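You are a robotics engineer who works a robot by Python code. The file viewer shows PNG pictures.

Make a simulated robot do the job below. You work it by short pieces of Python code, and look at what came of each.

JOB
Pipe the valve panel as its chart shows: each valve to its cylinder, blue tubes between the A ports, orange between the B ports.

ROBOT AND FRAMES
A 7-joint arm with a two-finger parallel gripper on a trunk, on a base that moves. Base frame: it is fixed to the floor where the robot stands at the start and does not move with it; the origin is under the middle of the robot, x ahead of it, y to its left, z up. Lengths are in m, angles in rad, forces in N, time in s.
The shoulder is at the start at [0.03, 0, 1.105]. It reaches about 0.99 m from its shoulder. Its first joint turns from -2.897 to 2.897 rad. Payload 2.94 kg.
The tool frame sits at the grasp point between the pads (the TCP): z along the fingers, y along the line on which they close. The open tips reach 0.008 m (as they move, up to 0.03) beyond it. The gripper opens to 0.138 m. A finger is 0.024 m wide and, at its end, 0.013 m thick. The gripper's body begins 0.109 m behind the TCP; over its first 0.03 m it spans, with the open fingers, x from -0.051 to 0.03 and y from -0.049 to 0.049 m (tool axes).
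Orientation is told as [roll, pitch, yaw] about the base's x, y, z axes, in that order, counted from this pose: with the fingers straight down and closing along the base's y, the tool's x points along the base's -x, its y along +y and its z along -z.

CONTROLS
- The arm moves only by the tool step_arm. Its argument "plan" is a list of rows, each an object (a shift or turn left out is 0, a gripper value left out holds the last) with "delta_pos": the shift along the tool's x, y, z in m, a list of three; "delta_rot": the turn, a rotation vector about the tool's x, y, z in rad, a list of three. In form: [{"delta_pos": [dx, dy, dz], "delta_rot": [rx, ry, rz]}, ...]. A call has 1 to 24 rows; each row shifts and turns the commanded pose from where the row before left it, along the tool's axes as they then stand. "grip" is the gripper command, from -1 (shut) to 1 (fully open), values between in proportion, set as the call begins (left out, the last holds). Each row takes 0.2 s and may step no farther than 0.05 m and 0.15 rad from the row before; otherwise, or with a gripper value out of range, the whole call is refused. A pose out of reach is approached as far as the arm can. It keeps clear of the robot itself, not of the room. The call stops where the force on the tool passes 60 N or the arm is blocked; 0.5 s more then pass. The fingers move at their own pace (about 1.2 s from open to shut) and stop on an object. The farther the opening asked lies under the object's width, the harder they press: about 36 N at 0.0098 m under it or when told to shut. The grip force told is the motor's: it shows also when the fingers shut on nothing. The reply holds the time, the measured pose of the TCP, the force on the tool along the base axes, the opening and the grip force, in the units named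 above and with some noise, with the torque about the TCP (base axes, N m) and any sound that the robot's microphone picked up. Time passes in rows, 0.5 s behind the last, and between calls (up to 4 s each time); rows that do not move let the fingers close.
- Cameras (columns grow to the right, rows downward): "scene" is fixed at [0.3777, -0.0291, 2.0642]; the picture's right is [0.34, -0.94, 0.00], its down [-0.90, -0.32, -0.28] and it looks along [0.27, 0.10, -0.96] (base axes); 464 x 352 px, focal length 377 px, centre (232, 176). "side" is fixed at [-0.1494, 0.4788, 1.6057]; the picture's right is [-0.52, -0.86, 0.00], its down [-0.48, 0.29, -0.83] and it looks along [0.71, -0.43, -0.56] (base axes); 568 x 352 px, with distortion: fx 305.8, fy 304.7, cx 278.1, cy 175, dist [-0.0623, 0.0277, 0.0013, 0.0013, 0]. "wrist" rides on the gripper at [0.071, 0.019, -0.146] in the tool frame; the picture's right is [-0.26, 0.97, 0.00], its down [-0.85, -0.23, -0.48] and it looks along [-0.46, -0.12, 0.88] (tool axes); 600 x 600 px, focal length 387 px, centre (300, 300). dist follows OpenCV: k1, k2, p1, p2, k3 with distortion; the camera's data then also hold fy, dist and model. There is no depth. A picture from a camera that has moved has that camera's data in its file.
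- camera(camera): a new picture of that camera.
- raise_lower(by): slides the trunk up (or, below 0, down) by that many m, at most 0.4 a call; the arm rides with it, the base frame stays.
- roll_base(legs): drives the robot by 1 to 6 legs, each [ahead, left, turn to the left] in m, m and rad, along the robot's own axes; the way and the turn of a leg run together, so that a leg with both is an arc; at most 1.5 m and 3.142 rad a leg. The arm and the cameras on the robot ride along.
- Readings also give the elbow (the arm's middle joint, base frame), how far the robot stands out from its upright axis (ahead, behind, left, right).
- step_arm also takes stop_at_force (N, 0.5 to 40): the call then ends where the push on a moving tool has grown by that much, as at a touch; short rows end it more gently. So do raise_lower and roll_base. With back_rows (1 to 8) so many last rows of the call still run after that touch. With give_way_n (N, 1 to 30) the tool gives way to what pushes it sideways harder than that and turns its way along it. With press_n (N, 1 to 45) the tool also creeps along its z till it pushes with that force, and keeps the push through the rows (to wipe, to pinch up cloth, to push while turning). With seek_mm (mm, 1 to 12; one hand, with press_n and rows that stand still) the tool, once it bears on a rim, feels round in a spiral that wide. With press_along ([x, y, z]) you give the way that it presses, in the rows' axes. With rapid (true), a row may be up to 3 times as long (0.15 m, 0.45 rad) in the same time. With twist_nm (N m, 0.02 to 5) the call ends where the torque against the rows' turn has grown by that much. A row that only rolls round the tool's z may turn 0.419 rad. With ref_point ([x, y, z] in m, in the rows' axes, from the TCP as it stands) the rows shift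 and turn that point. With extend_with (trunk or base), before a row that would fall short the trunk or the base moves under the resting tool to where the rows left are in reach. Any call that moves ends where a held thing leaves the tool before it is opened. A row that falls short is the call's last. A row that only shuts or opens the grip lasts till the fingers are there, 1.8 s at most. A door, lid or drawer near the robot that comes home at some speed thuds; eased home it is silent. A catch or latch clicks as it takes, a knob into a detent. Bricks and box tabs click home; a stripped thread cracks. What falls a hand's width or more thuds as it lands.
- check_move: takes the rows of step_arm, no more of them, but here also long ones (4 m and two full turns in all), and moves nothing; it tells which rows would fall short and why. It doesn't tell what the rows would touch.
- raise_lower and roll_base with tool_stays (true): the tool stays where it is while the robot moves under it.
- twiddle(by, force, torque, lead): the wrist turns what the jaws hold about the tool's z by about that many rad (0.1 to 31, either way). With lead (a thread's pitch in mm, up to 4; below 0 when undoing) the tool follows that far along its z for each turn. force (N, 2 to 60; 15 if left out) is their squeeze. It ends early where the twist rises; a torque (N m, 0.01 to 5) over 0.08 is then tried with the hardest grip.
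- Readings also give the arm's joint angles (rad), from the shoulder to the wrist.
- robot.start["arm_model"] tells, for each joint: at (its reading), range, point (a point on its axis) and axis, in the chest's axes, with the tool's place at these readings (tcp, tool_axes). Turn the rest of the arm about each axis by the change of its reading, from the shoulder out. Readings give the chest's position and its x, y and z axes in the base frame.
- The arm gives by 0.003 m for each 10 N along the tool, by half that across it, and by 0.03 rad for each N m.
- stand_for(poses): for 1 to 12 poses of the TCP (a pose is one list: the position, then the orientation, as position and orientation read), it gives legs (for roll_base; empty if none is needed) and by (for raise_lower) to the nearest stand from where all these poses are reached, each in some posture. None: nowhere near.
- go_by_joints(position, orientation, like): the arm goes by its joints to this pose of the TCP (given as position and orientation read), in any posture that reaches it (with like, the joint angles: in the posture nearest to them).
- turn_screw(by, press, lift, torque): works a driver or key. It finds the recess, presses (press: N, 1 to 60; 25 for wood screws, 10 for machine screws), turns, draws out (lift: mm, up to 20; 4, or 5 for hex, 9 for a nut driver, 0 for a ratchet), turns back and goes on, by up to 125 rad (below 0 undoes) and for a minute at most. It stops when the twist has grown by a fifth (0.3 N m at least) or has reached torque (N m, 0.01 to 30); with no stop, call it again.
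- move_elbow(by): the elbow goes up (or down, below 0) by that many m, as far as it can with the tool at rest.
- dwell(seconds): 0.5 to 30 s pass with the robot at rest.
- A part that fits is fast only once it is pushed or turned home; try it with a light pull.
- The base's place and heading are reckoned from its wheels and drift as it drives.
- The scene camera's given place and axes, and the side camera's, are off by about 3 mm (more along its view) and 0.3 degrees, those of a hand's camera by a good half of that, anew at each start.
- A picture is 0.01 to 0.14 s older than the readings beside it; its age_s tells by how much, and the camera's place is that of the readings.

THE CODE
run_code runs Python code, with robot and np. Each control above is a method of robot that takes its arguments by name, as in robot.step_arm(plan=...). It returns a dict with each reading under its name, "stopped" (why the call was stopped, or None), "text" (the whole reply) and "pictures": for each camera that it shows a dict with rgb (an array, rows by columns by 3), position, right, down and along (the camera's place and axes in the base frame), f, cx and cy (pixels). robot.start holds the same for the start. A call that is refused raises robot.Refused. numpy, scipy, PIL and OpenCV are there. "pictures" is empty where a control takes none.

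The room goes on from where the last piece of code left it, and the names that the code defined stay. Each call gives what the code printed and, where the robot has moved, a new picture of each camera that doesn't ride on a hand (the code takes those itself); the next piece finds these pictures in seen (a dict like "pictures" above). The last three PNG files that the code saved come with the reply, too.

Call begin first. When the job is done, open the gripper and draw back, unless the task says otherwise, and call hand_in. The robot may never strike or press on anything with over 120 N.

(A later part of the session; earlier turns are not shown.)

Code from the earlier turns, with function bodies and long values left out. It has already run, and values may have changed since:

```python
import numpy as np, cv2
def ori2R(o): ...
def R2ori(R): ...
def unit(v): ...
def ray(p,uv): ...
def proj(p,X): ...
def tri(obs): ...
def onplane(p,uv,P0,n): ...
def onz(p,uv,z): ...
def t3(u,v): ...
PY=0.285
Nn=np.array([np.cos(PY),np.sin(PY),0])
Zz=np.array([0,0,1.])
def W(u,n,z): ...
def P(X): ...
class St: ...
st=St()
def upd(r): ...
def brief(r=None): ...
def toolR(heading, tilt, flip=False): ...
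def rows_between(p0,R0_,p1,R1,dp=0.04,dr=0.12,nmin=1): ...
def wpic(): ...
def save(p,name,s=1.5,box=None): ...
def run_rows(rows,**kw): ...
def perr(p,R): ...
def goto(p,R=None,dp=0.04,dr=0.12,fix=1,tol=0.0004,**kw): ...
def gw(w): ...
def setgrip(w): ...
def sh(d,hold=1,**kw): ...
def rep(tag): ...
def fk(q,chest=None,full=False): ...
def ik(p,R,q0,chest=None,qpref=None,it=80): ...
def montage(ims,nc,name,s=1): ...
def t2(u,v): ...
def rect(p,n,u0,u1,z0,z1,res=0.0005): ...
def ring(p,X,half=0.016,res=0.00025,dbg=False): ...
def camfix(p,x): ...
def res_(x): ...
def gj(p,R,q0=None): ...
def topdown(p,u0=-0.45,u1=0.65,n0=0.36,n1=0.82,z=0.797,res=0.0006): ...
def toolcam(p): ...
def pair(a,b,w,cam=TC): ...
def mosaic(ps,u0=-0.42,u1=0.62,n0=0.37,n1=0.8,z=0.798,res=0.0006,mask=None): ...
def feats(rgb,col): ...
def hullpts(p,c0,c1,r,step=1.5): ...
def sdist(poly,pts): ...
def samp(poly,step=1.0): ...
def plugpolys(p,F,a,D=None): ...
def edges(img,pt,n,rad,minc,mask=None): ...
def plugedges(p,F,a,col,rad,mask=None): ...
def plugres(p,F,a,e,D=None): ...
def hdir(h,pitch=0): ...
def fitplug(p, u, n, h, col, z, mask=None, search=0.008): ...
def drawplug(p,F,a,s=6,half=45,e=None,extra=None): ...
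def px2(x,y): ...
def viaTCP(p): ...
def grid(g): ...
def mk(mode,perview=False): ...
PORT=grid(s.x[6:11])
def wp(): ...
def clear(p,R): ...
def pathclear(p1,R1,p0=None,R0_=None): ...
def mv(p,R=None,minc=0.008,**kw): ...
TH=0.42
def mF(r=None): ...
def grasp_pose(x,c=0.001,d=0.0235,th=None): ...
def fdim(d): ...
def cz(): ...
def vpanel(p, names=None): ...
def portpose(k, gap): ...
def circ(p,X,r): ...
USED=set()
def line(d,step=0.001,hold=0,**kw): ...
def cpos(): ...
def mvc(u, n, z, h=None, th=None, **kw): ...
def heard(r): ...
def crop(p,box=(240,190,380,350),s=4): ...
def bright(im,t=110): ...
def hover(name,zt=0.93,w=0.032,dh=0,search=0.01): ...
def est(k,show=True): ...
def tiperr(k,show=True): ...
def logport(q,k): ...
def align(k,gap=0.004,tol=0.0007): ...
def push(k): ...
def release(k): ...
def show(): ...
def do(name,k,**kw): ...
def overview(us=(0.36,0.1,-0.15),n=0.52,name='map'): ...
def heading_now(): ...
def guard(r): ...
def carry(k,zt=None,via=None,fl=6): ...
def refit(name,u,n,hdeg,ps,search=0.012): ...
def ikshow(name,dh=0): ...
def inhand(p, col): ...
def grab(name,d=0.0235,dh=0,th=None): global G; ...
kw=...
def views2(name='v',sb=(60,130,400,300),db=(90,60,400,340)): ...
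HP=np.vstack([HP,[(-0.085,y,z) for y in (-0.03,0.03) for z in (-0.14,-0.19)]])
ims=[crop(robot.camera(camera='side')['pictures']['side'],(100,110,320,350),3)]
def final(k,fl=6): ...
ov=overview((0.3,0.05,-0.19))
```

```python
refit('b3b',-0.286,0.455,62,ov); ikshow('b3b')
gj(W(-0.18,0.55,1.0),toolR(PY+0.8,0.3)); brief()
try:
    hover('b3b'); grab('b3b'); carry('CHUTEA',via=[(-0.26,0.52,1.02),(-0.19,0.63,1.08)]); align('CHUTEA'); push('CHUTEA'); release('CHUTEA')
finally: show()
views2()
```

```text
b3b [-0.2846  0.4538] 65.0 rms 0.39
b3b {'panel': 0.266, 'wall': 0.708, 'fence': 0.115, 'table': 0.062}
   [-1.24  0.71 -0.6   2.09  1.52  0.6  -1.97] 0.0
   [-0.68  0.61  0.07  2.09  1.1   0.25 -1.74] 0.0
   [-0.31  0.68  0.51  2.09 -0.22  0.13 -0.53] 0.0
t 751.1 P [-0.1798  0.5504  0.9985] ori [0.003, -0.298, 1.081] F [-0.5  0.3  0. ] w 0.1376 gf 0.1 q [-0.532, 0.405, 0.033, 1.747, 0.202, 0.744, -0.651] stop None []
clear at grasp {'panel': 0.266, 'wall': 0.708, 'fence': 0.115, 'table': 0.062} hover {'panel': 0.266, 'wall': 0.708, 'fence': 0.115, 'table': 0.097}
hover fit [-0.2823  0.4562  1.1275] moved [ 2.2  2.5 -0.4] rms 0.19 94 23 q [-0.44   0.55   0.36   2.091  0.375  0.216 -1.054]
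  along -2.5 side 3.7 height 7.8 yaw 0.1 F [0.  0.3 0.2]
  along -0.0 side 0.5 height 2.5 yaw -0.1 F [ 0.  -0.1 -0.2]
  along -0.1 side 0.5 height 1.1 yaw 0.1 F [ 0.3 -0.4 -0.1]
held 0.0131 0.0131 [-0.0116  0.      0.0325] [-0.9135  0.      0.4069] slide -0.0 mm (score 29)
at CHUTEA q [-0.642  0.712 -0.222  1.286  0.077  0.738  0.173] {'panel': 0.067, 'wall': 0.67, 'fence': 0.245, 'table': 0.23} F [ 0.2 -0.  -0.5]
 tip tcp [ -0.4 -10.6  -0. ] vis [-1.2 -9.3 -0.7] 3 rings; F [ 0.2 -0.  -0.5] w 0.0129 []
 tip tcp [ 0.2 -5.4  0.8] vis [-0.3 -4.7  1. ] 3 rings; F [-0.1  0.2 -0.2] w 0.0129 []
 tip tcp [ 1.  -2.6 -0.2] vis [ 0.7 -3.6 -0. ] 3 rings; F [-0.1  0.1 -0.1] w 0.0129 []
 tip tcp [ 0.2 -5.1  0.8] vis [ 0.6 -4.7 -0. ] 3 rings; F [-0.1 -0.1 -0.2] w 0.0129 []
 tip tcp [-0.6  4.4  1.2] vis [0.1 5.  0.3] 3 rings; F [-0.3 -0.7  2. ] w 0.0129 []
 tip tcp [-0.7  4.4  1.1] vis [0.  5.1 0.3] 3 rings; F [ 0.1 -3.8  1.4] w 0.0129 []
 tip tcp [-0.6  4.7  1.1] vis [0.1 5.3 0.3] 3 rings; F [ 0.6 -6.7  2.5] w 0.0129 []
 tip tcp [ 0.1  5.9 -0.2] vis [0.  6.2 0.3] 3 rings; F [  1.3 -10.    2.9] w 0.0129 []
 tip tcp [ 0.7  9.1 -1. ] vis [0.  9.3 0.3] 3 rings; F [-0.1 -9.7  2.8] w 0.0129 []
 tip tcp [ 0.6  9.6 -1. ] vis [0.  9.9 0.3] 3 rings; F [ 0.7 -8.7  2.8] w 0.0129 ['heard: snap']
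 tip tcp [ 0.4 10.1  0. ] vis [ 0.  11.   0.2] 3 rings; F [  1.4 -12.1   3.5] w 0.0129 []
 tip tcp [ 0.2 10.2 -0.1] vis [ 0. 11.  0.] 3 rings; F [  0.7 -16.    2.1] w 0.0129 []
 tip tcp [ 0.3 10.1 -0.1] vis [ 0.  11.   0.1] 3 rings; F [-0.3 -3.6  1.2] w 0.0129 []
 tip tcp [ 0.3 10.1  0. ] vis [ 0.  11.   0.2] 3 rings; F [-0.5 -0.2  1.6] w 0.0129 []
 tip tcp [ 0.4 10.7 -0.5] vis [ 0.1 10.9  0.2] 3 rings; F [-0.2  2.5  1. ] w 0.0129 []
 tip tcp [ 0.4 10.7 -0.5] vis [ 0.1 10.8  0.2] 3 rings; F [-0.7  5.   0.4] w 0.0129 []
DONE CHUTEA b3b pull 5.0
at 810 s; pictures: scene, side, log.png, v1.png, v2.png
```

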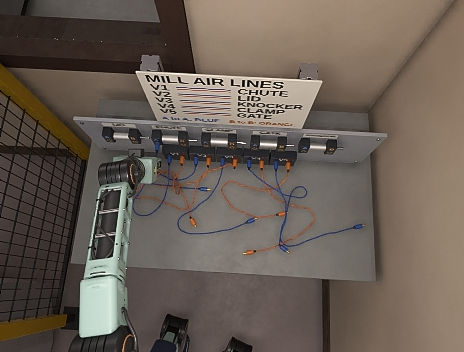

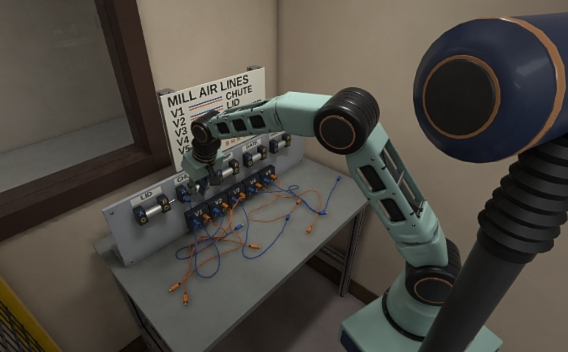

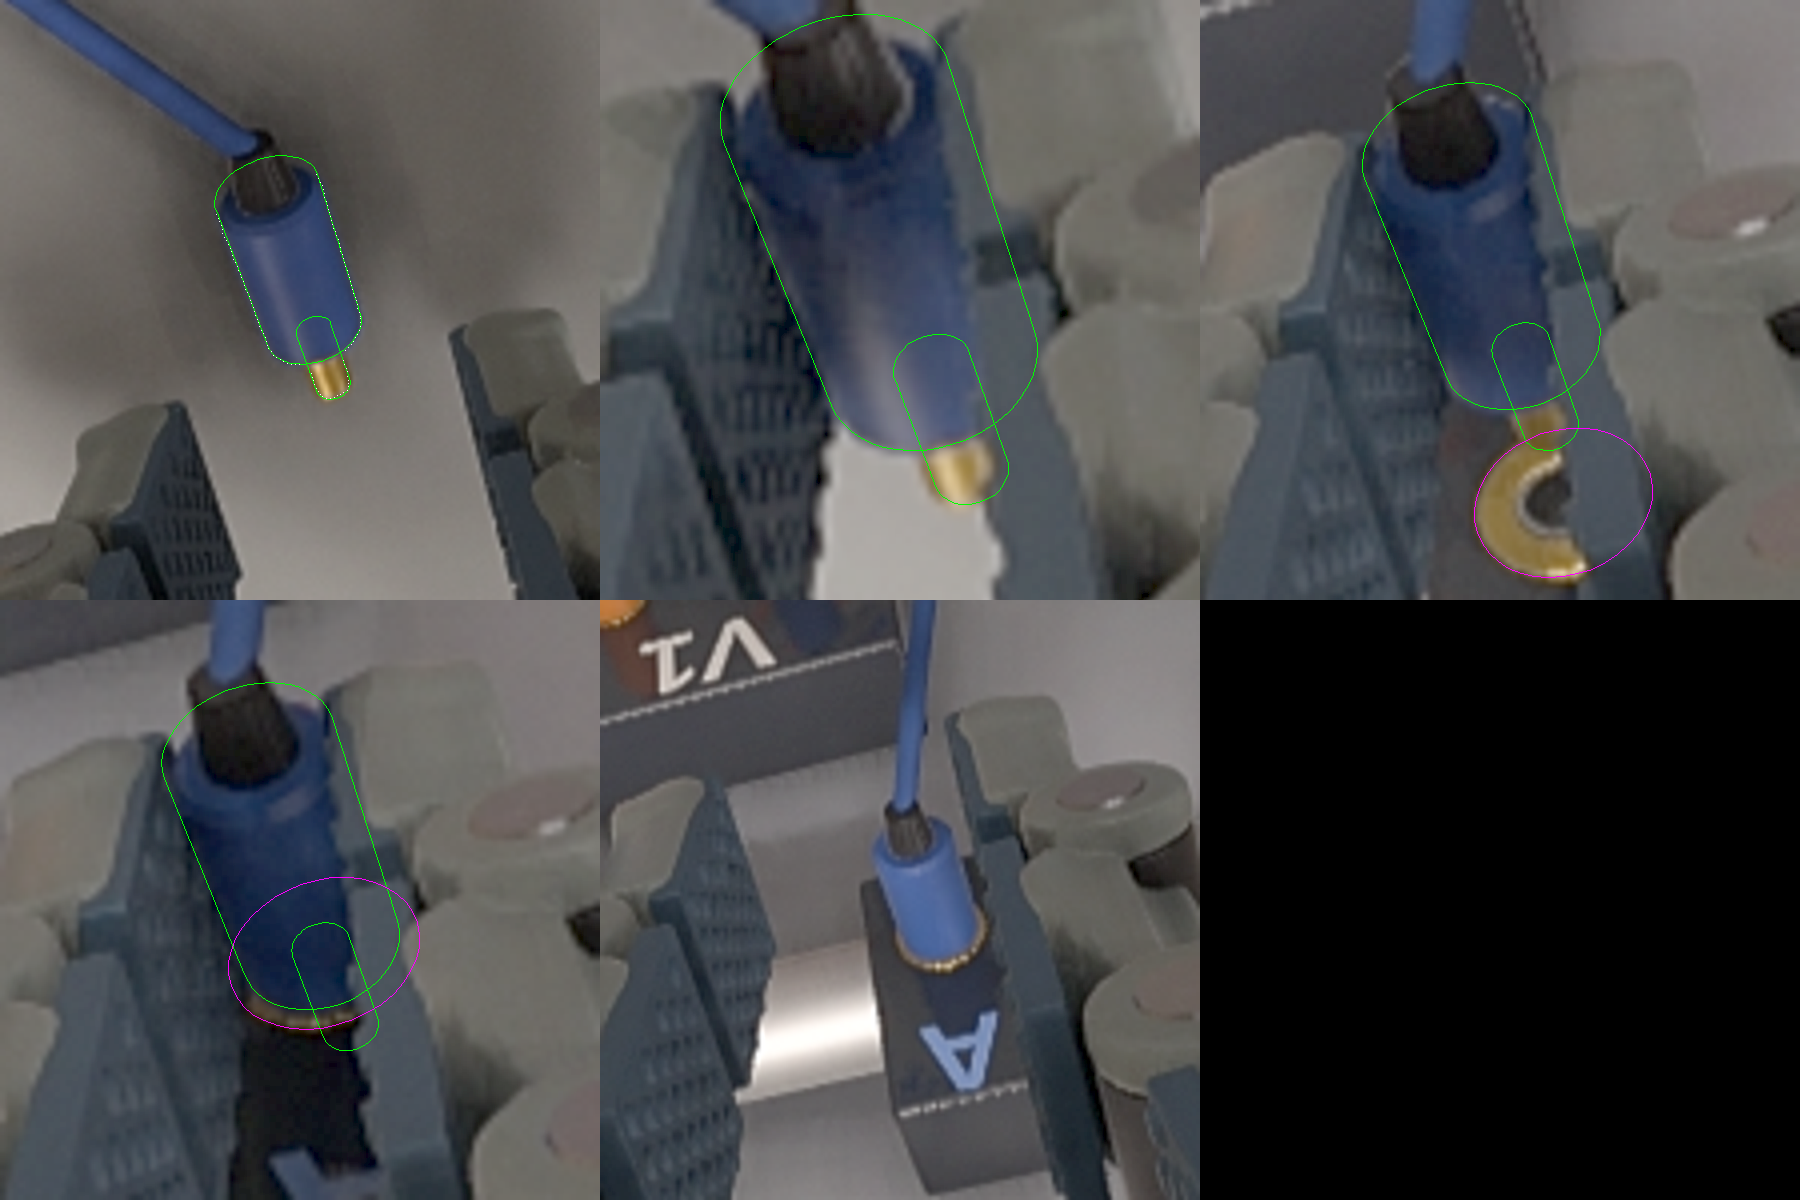

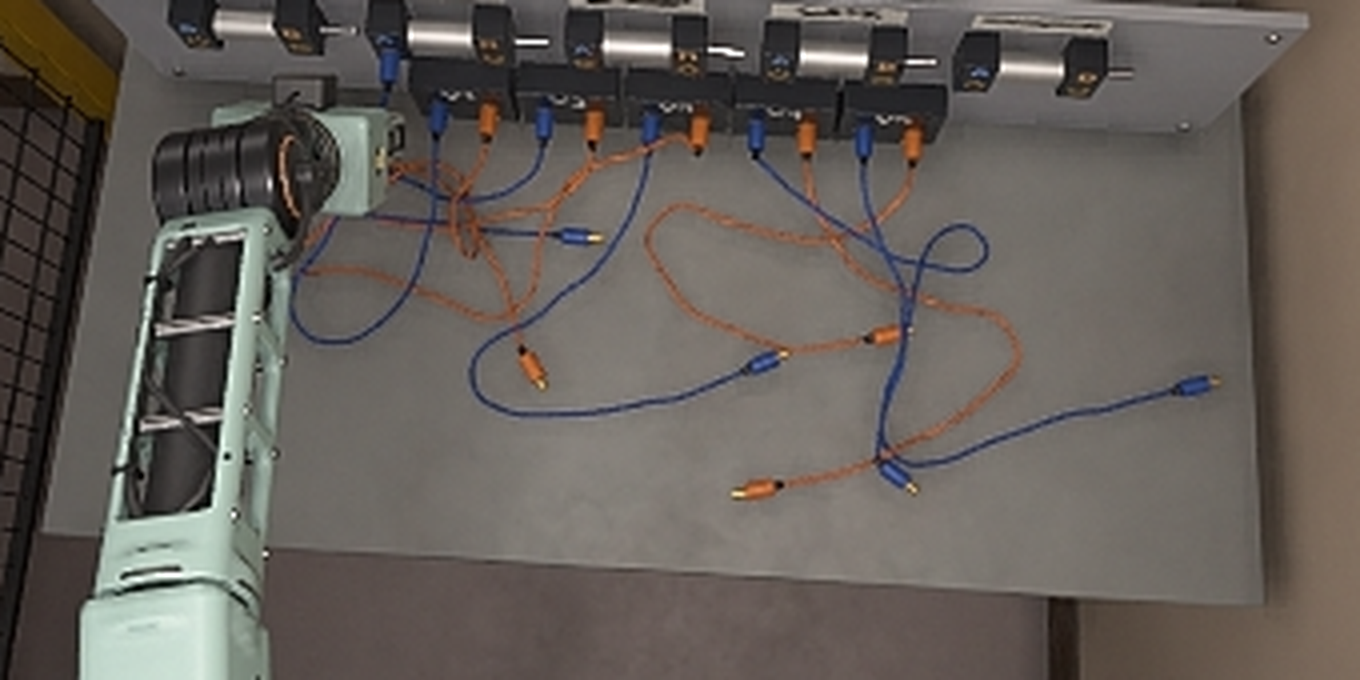

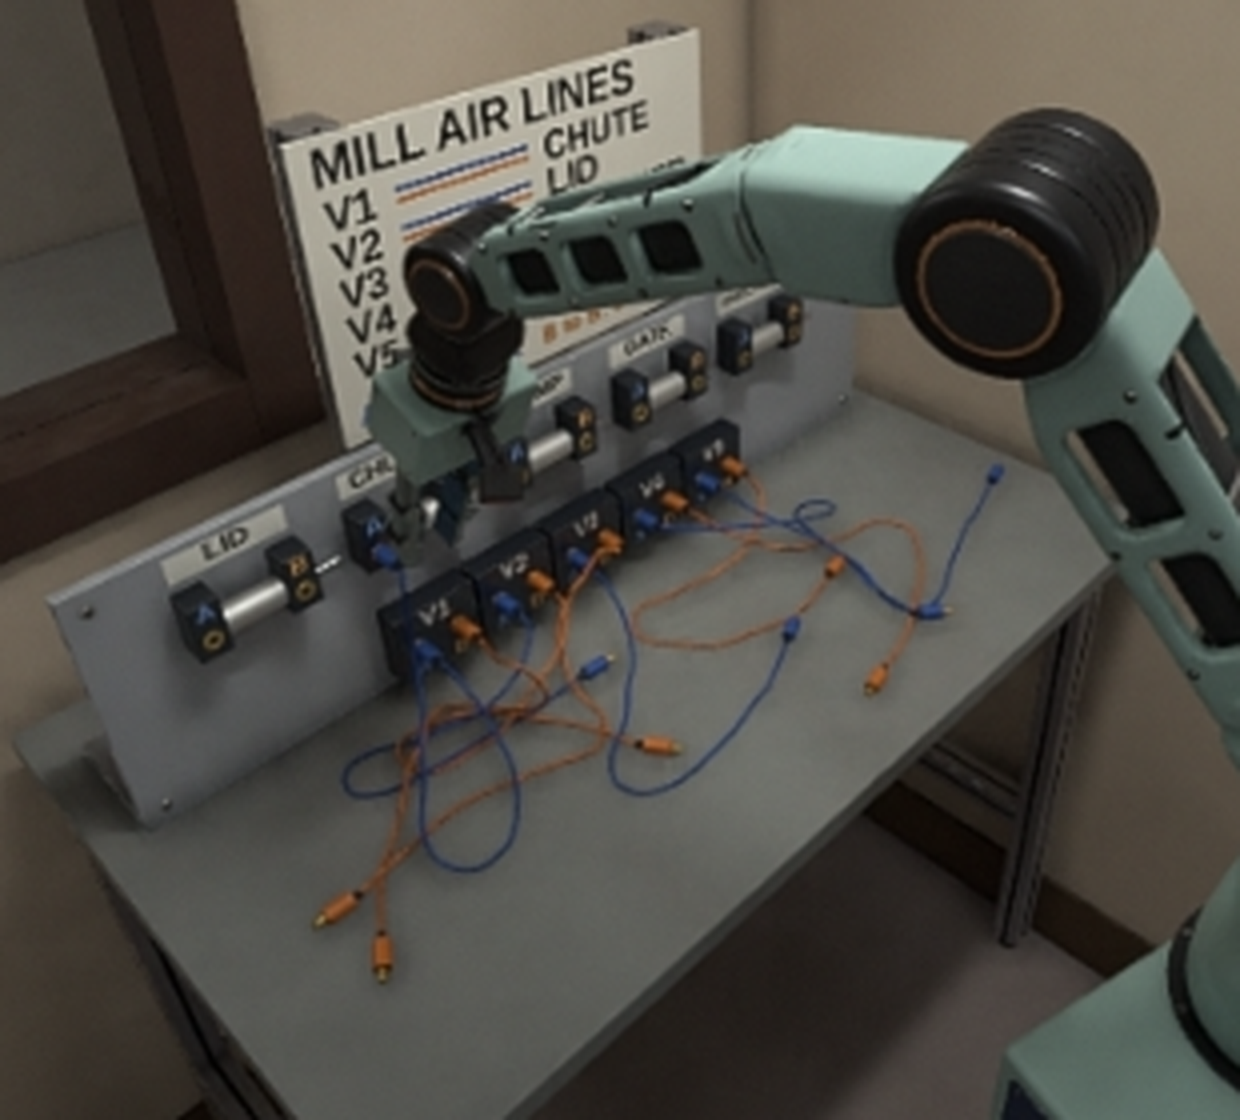

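```python
for k in ('KNOCKERA','KNOCKERB','LIDA'):
    for zc in (1.105,1.17,1.23):
        tp,tR=portpose(k,-0.024); q,e=ik(tp,tR,[0,0.5,0,1.3,0,1,0],[0,0,zc]); print(k,zc,q.round(2),round(e,4))
refit('b2b',0.182,0.57,-62,ov); ikshow('b2b')
```

```text
KNOCKERA 1.105 [ 0.2   1.14  0.    0.46  0.21  1.17 -0.53] 0.0
KNOCKERA 1.17 [ 0.2   1.15  0.    0.63  0.23  1.   -0.57] 0.0
KNOCKERA 1.23 [ 0.2   1.21  0.    0.68  0.24  0.89 -0.6 ] 0.0
KNOCKERB 1.105 [ 0.29  1.21  0.    0.33  0.22  1.23 -0.61] 0.0316
KNOCKERB 1.17 [ 0.29  1.3  -0.    0.33  0.24  1.15 -0.63] 0.023
KNOCKERB 1.23 [ 0.29  1.38 -0.01  0.33  0.25  1.07 -0.66] 0.0196
LIDA 1.105 [-0.71  1.01  0.    0.71 -0.2   1.04  0.49] 0.0
LIDA 1.17 [-0.71  1.05  0.    0.81 -0.22  0.9   0.53] 0.0
LIDA 1.23 [-0.71  1.12  0.    0.85 -0.24  0.8   0.56] 0.0
b2b [0.182  0.5693] -63.5 rms 0.42
b2b {'panel': 0.152, 'wall': 0.397, 'fence': 0.408, 'table': 0.062}
   [-0.6   0.82 -0.59  1.82  0.16  0.37  0.91] 0.0
   [-0.16  0.73 -0.    1.82 -0.81  0.48  1.68] 0.0
   [ 0.3   0.83  0.6   1.82 -1.3   0.79  1.97] 0.0
at 810 s; pictures: none, as the robot has not moved
```

```python
TH=0.52
try:
    hover('b2b',zt=0.97); grab('b2b',d=0.024*np.cos(TH)+0.0018); carry('KNOCKERA',via=[(0.24,0.6,0.98),(0.33,0.65,1.0)]); align('KNOCKERA'); push('KNOCKERA'); release('KNOCKERA')
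finally: show(); TH=0.42
ov=overview((0.3,0.05,-0.19)); print(st.q)
```

```text
clear at grasp {'panel': 0.158, 'wall': 0.414, 'fence': 0.394, 'table': 0.059} hover {'panel': 0.158, 'wall': 0.414, 'fence': 0.394, 'table': 0.094}
hover fit [ 0.1836  0.57   -1.1081] moved [1.5 0.7 0. ] rms 0.42 99 8 q [-0.71   0.773 -0.667  1.883 -0.009  0.342  1.086]
  along 0.3 side -3.0 height 7.7 yaw -0.6 F [-0.1 -0.6  0.2]
  along -1.6 side 0.4 height 1.4 yaw -0.5 F [-0.1  0.1 -0.2]
held 0.0132 0.0132 [-0.009   0.      0.0337] [-0.8651  0.      0.5017] slide -0.2 mm (score 100)
at KNOCKERA q [ 0.302  0.862  0.134  1.031  0.201  0.799 -0.63 ] {'panel': 0.082, 'wall': 0.221, 'fence': 0.694, 'table': 0.229} F [ 0.1  0.2 -0.2]
 tip tcp [-1.7 -9.4  1.5] vis [-2.2 -9.2  0.9] 2 rings; F [ 0.1  0.2 -0.2] w 0.0132 []
 tip tcp [ 0.1 -4.7 -0.5] vis [ 0.  -3.5 -0.4] 2 rings; F [-0.2  0.3 -0.6] w 0.0132 []
 tip tcp [0.  4.1 0.8] vis [-0.2  5.   0.2] 2 rings; F [-0.3 -1.6  0.2] w 0.0132 []
 tip tcp [0.  4.3 0.8] vis [-0.1  5.2  0.1] 2 rings; F [-0.9 -6.6  1.2] w 0.0132 []
 tip tcp [ 0.4  5.4 -1. ] vis [-0.1  6.   0.1] 2 rings; F [-2.2 -8.9  1.8] w 0.0132 []
 tip tcp [0.1 6.  0.9] vis [-0.   7.1  0.1] 2 rings; F [ -1.7 -11.9   2. ] w 0.0127 []
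 tip tcp [ 1.4 10.3  0.6] vis [-0.  10.8  0.1] 2 rings; F [-1.7 -9.2 -0.4] w 0.0127 ['heard: snap']
 tip tcp [ 1.3 10.5  0.6] vis [-0.  11.1  0.1] 2 rings; F [ -2.6 -11.8   1. ] w 0.0127 []
 tip tcp [ 1.4 10.5  0.6] vis [-0.  11.   0.1] 2 rings; F [ -1.5 -13.7   1.7] w 0.0127 []
 tip tcp [ 1.3 10.5  0.4] vis [-0.  11.1  0. ] 2 rings; F [ -1.8 -16.9   2.2] w 0.0127 []
 tip tcp [ 1.4 10.5  0.6] vis [-0.  11.1  0.1] 2 rings; F [-1.6 -6.8  1.4] w 0.0127 []
 tip tcp [ 1.4 10.5  0.6] vis [-0.  11.1  0.1] 2 rings; F [-1.3 -1.8  1.3] w 0.0127 []
 tip tcp [ 1.5 10.4  0.6] vis [-0.  11.   0.1] 2 rings; F [-0.5  2.6  1.8] w 0.0127 []
 tip tcp [-0.1 10.9  1.1] vis [-0.  10.9  0.2] 2 rings; F [ 0.5  4.9 -0.6] w 0.0127 []
DONE KNOCKERA b2b pull 4.9
[-0.529  0.555  0.183  1.335 -0.045  1.372  0.419]
at 869 s; pictures: scene, side, log.png, map.png
```

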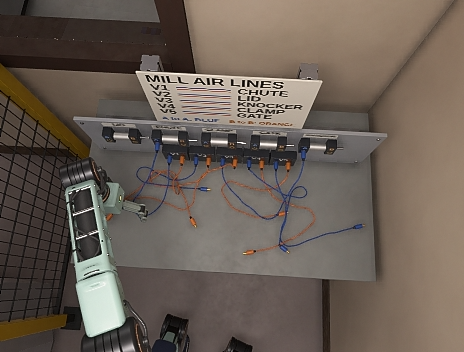

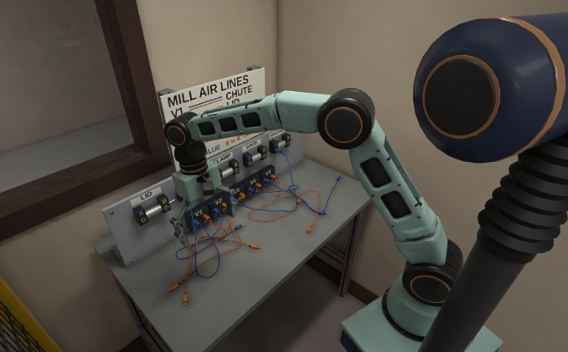

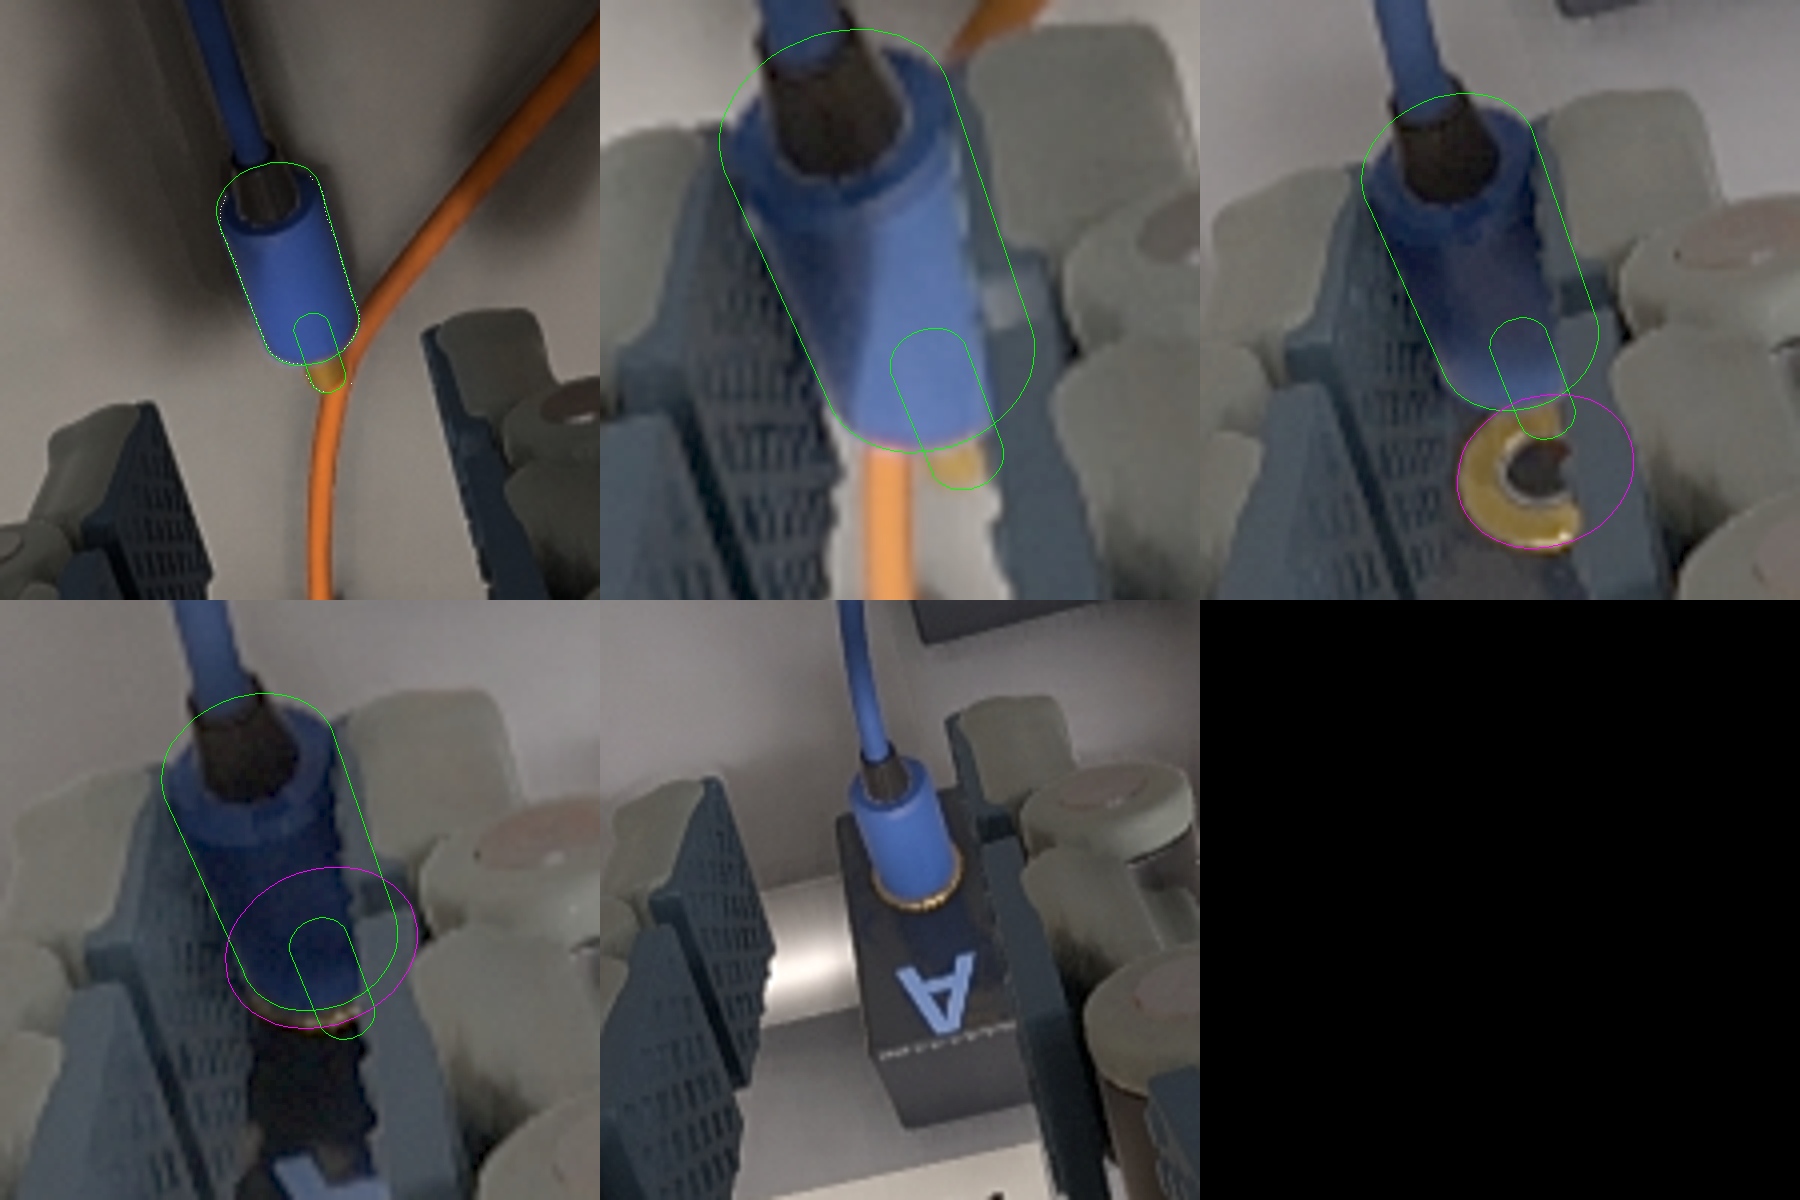

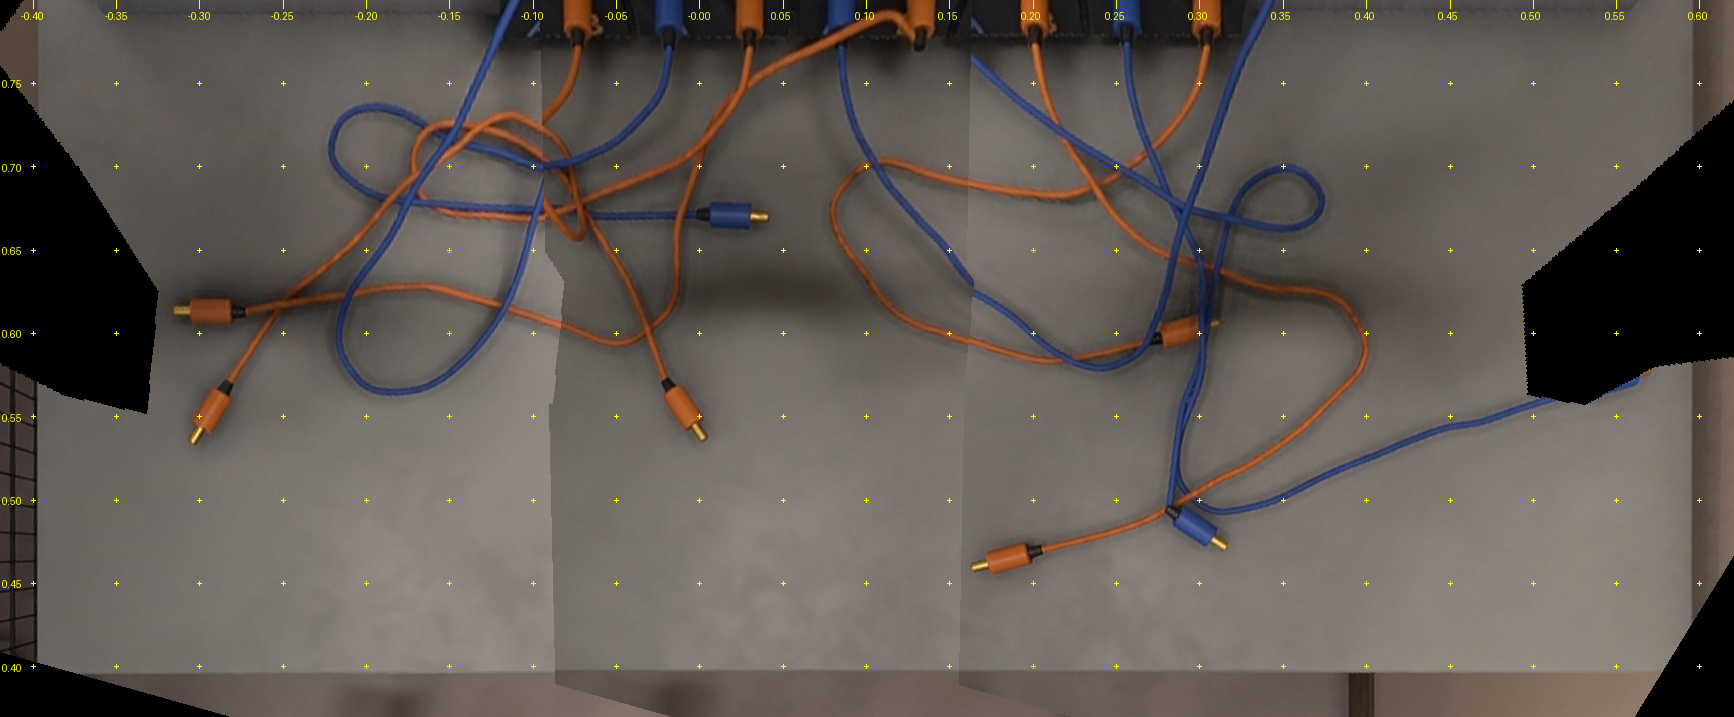

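```python
BOX=[((-0.051,-0.052,-0.185),(0.03,0.052,-0.109)),((0.03,-0.005,-0.195),(0.11,0.05,-0.13)),((-0.085,-0.03,-0.19),(-0.05,0.03,-0.14)),((-0.05,-0.05,-0.32),(0.05,0.05,-0.185)),((-0.014,-0.04,-0.109),(0.014,0.04,-0.02))]
_clear0=clear
def clear(p,R):
    c=_clear0(p,R); X=np.array([PORT[k]-Nn*d for k in USED for d in (0.005,0.018,0.03)]); T=(X-p)@R
    c['plugs']=round(float(min(np.linalg.norm(np.maximum(0,np.maximum(np.array(a)-T,T-np.array(b))),axis=1).min() for a,b in BOX)-0.007),3)
    return c
refit('o3a',-0.011,0.553,-147,ov)
TH=0.32; ikshow('o3a')
try:
    hover('o3a',zt=0.97); grab('o3a',d=0.0245)
finally: show()
```

```text
o3a [-0.0103  0.5557] -146.9 rms 0.39
o3a {'panel': 0.034, 'wall': 0.564, 'fence': 0.302, 'table': 0.065, 'plugs': 0.03}
   [-0.74  1.06 -0.6   1.28  0.38  1.22  2.43] 0.0
   [-0.4   0.97 -0.    1.28 -0.15  1.19  2.76] 0.0
   [-0.12  1.03  0.5   1.28 -0.57  1.28  3.  ] 0.0025
clear at grasp {'panel': 0.034, 'wall': 0.564, 'fence': 0.302, 'table': 0.065, 'plugs': 0.03} hover {'panel': 0.034, 'wall': 0.564, 'fence': 0.302, 'table': 0.1, 'plugs': 0.04}
hover fit [-0.0122  0.5552 -2.547 ] moved [-1.9 -0.5  0.9] rms 0.35 96 25 q [-0.637  0.946 -0.401  1.279  0.171  1.248  2.548]
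  along -0.0 side -0.0 height 9.8 yaw -0.3 F [-0.4  0.1  0.2]
  along 0.8 side 0.3 height 2.5 yaw -0.4 F [ 0. -0. -0.]
  along -0.5 side 0.4 height 1.7 yaw -0.2 F [-0.  -0.7  0.3]
held 0.0128 0.0128 [-0.0126  0.      0.0303] [-0.9486  0.      0.3166] slide -0.4 mm (score 67)
at 885 s; pictures: scene, side, log.png
```

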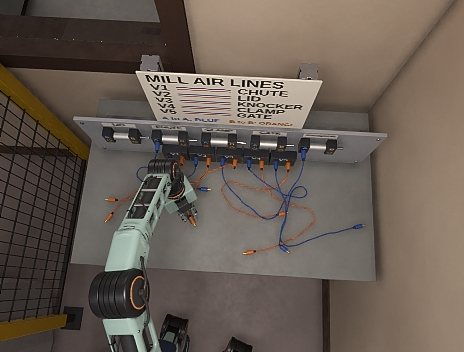

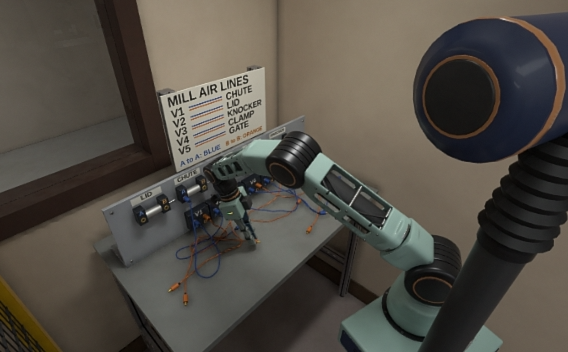

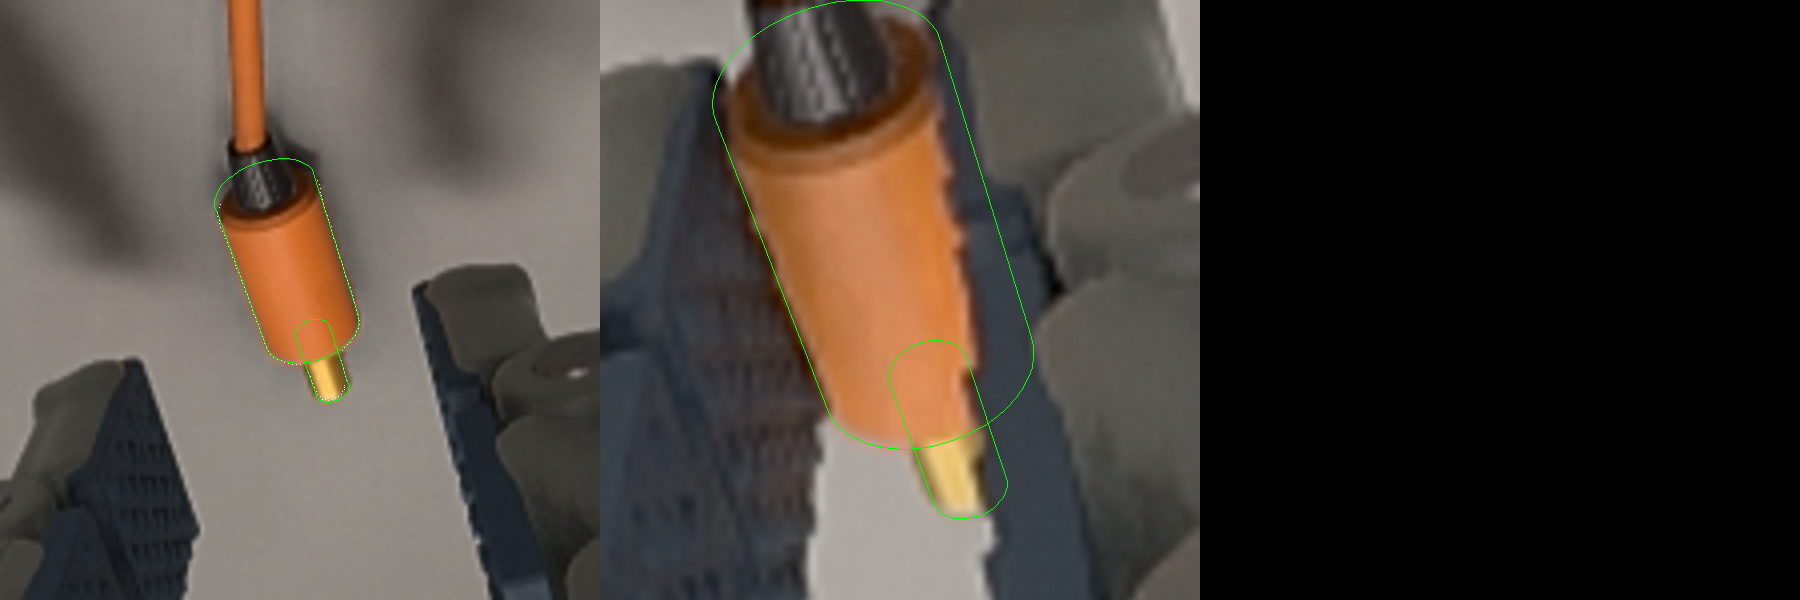

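```python
try:
    carry('LIDB',via=[(-0.04,0.58,0.95),(-0.11,0.61,0.98),(-0.18,0.64,0.99)],fl=5)
finally: show()
views2()
```

```text
at LIDB q [-0.541  0.85   0.134  0.991 -0.244  1.007  0.426] {'panel': 0.046, 'wall': 0.74, 'fence': 0.175, 'table': 0.236, 'plugs': 0.052} F [ 0.5 -0.8 -0.3]
at 903 s; pictures: scene, side, v1.png, v2.png
```

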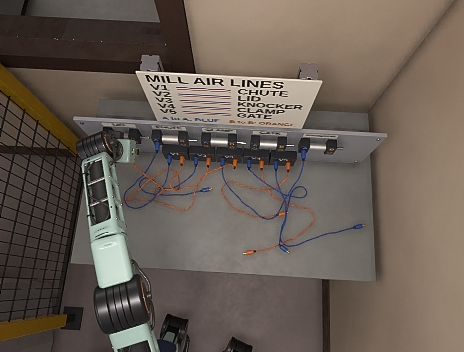

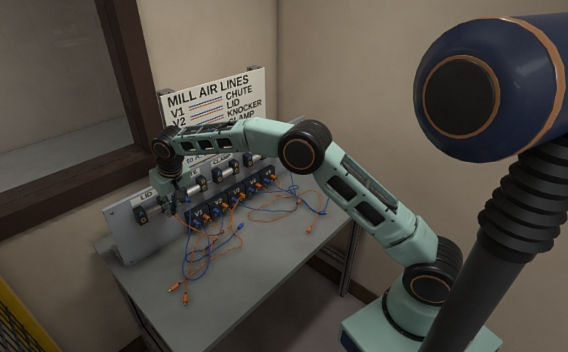

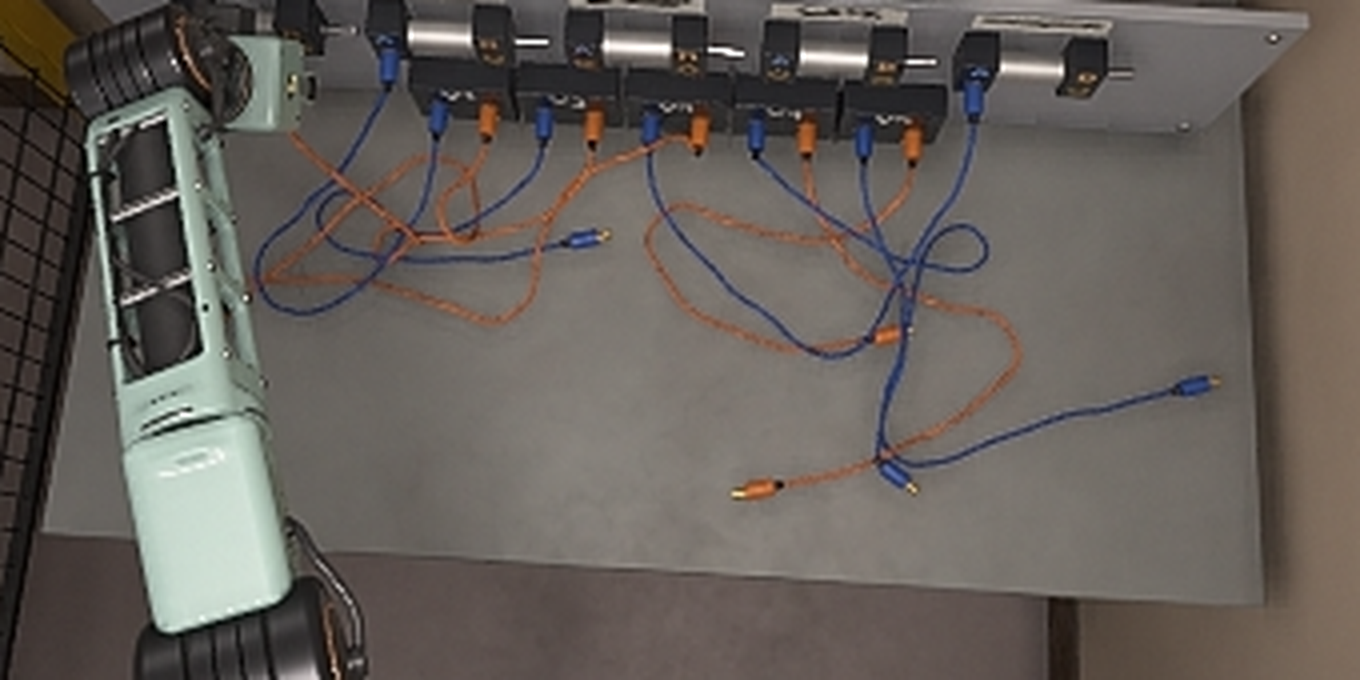

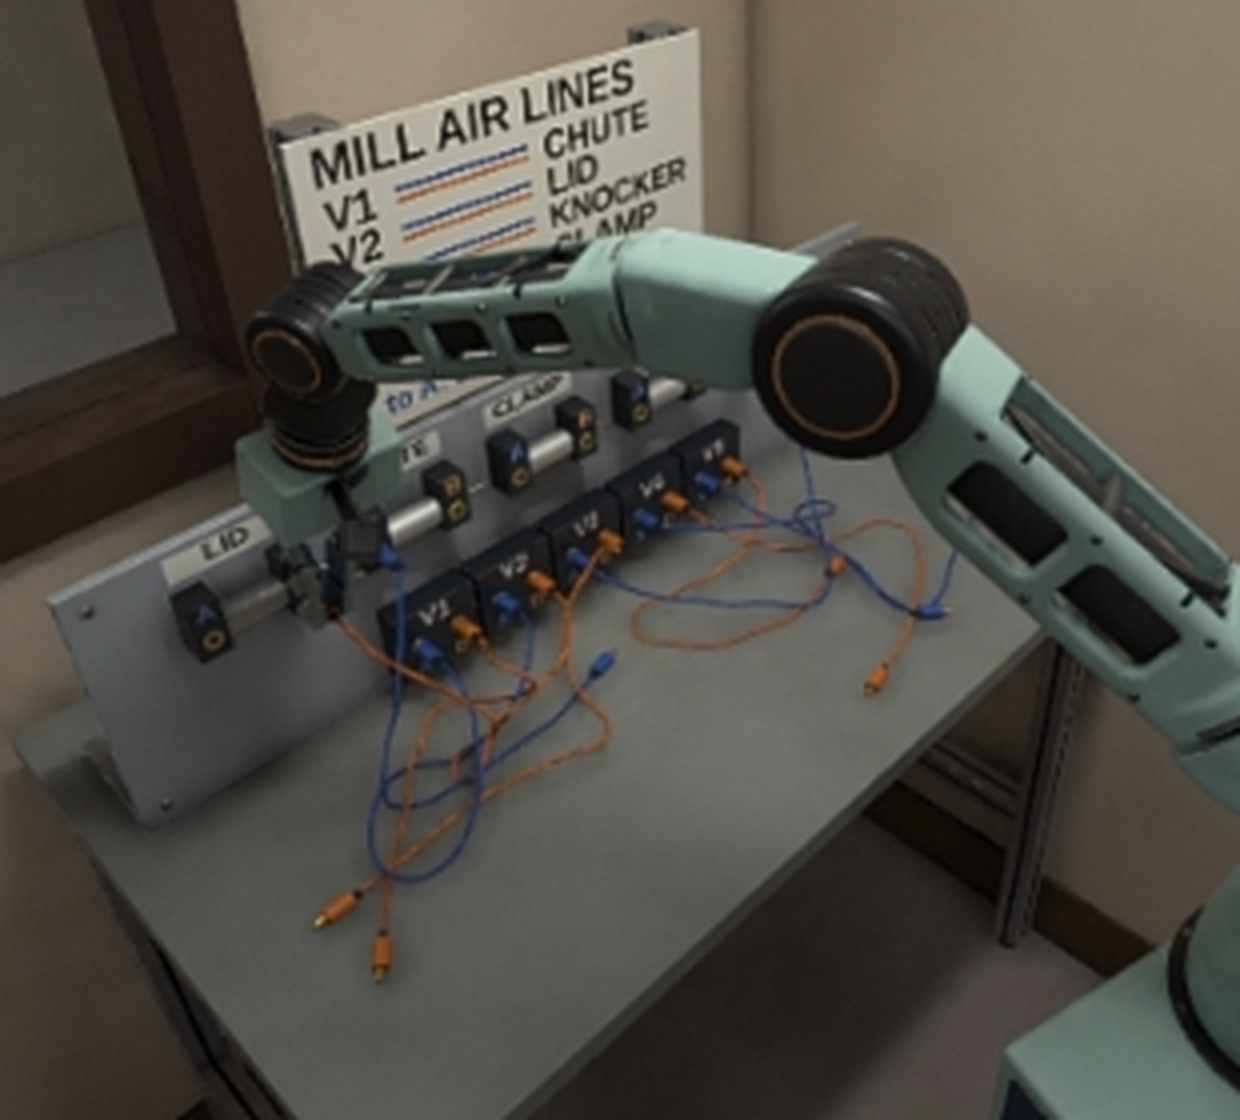

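```python
try:
    align('LIDB'); push('LIDB'); release('LIDB')
finally: show(); TH=0.42
mvc(-0.18,0.62,1.02); setgrip(0.138)
mv(W(-0.16,0.56,1.0),toolR(PY,0.0)); upd(robot.dwell(seconds=0.5)); pA=wp()
mv(W(-0.04,0.58,1.0),toolR(PY,0.0)); upd(robot.dwell(seconds=0.5)); pB=wp()
save(mosaic([pA],-0.36,0.08,0.5,0.8,z=0.806,res=0.00027),'w',1)
save(mosaic([pB],-0.28,0.16,0.5,0.8,z=0.806,res=0.00027),'w2',1)
```

```text
tip tcp [-1.5 -8.1  2.7] vis [-2.2 -8.8  1.8] 2 rings; F [ 0.5 -0.8 -0.3] w 0.013 []
 tip tcp [ 0.4 -4.9 -2. ] vis [-0.1 -4.7 -2. ] 2 rings; F [ 0.9 -0.4 -0.2] w 0.013 []
 tip tcp [ 0.6 -4.1 -0.2] vis [ 0.  -3.9 -0.9] 2 rings; F [ 0.3 -0.  -0.5] w 0.013 []
 tip tcp [-0.6 -5.  -1. ] vis [ 0.1 -4.8 -0.7] 2 rings; F [ 0.6 -0.1 -0.3] w 0.013 []
 tip tcp [-0.4 -3.9  0.4] vis [-1.  -3.9 -0.1] 2 rings; F [-0.2 -0.  -0.3] w 0.013 []
 tip tcp [ 1.5 -5.1 -0.2] vis [ 0.1 -3.8 -0.1] 2 rings; F [ 0.4  0.1 -0.4] w 0.013 []
 tip tcp [-1.   4.8  0.6] vis [-0.2  5.4  0.2] 2 rings; F [ 0.6 -4.9  0.1] w 0.013 []
 tip tcp [-0.2  6.1  1.1] vis [-0.1  6.2  0.4] 2 rings; F [ 0.2 -7.5  1. ] w 0.013 []
 tip tcp [0.8 7.9 1.1] vis [-0.2  7.   0.2] 2 rings; F [ 0.5 -9.7  1.6] w 0.0127 []
 tip tcp [0.6 9.8 0.1] vis [-0.1 10.4  0.3] 2 rings; F [ 1.1 -9.9  0.4] w 0.0127 ['heard: snap']
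 tip tcp [ 0.7 10.5  1.1] vis [-0.  11.3  0.3] 2 rings; F [ 1.5 -9.2  0.6] w 0.0127 []
 tip tcp [ 0.7 10.7  0.9] vis [-0.2 11.8  0.2] 2 rings; F [  2.5 -13.2   2.1] w 0.0127 []
 tip tcp [ 0.7 10.8  0.9] vis [-0.1 11.7  0.2] 2 rings; F [  3.4 -17.6   1. ] w 0.0127 []
 tip tcp [ 0.8 10.8  1. ] vis [-0.1 11.7  0.4] 2 rings; F [ 0.5 -2.5 -0.1] w 0.0127 []
 tip tcp [ 0.8 10.7  1. ] vis [-0.1 11.7  0.4] 2 rings; F [ 1.9  1.  -1.2] w 0.0127 []
 tip tcp [ 0.8 10.7  1.1] vis [-0.1 11.7  0.4] 2 rings; F [ 2.   4.2 -2.1] w 0.0127 []
DONE LIDB o3a pull 4.2
at 932 s; pictures: scene, side, log.png, w.png, w2.png
```

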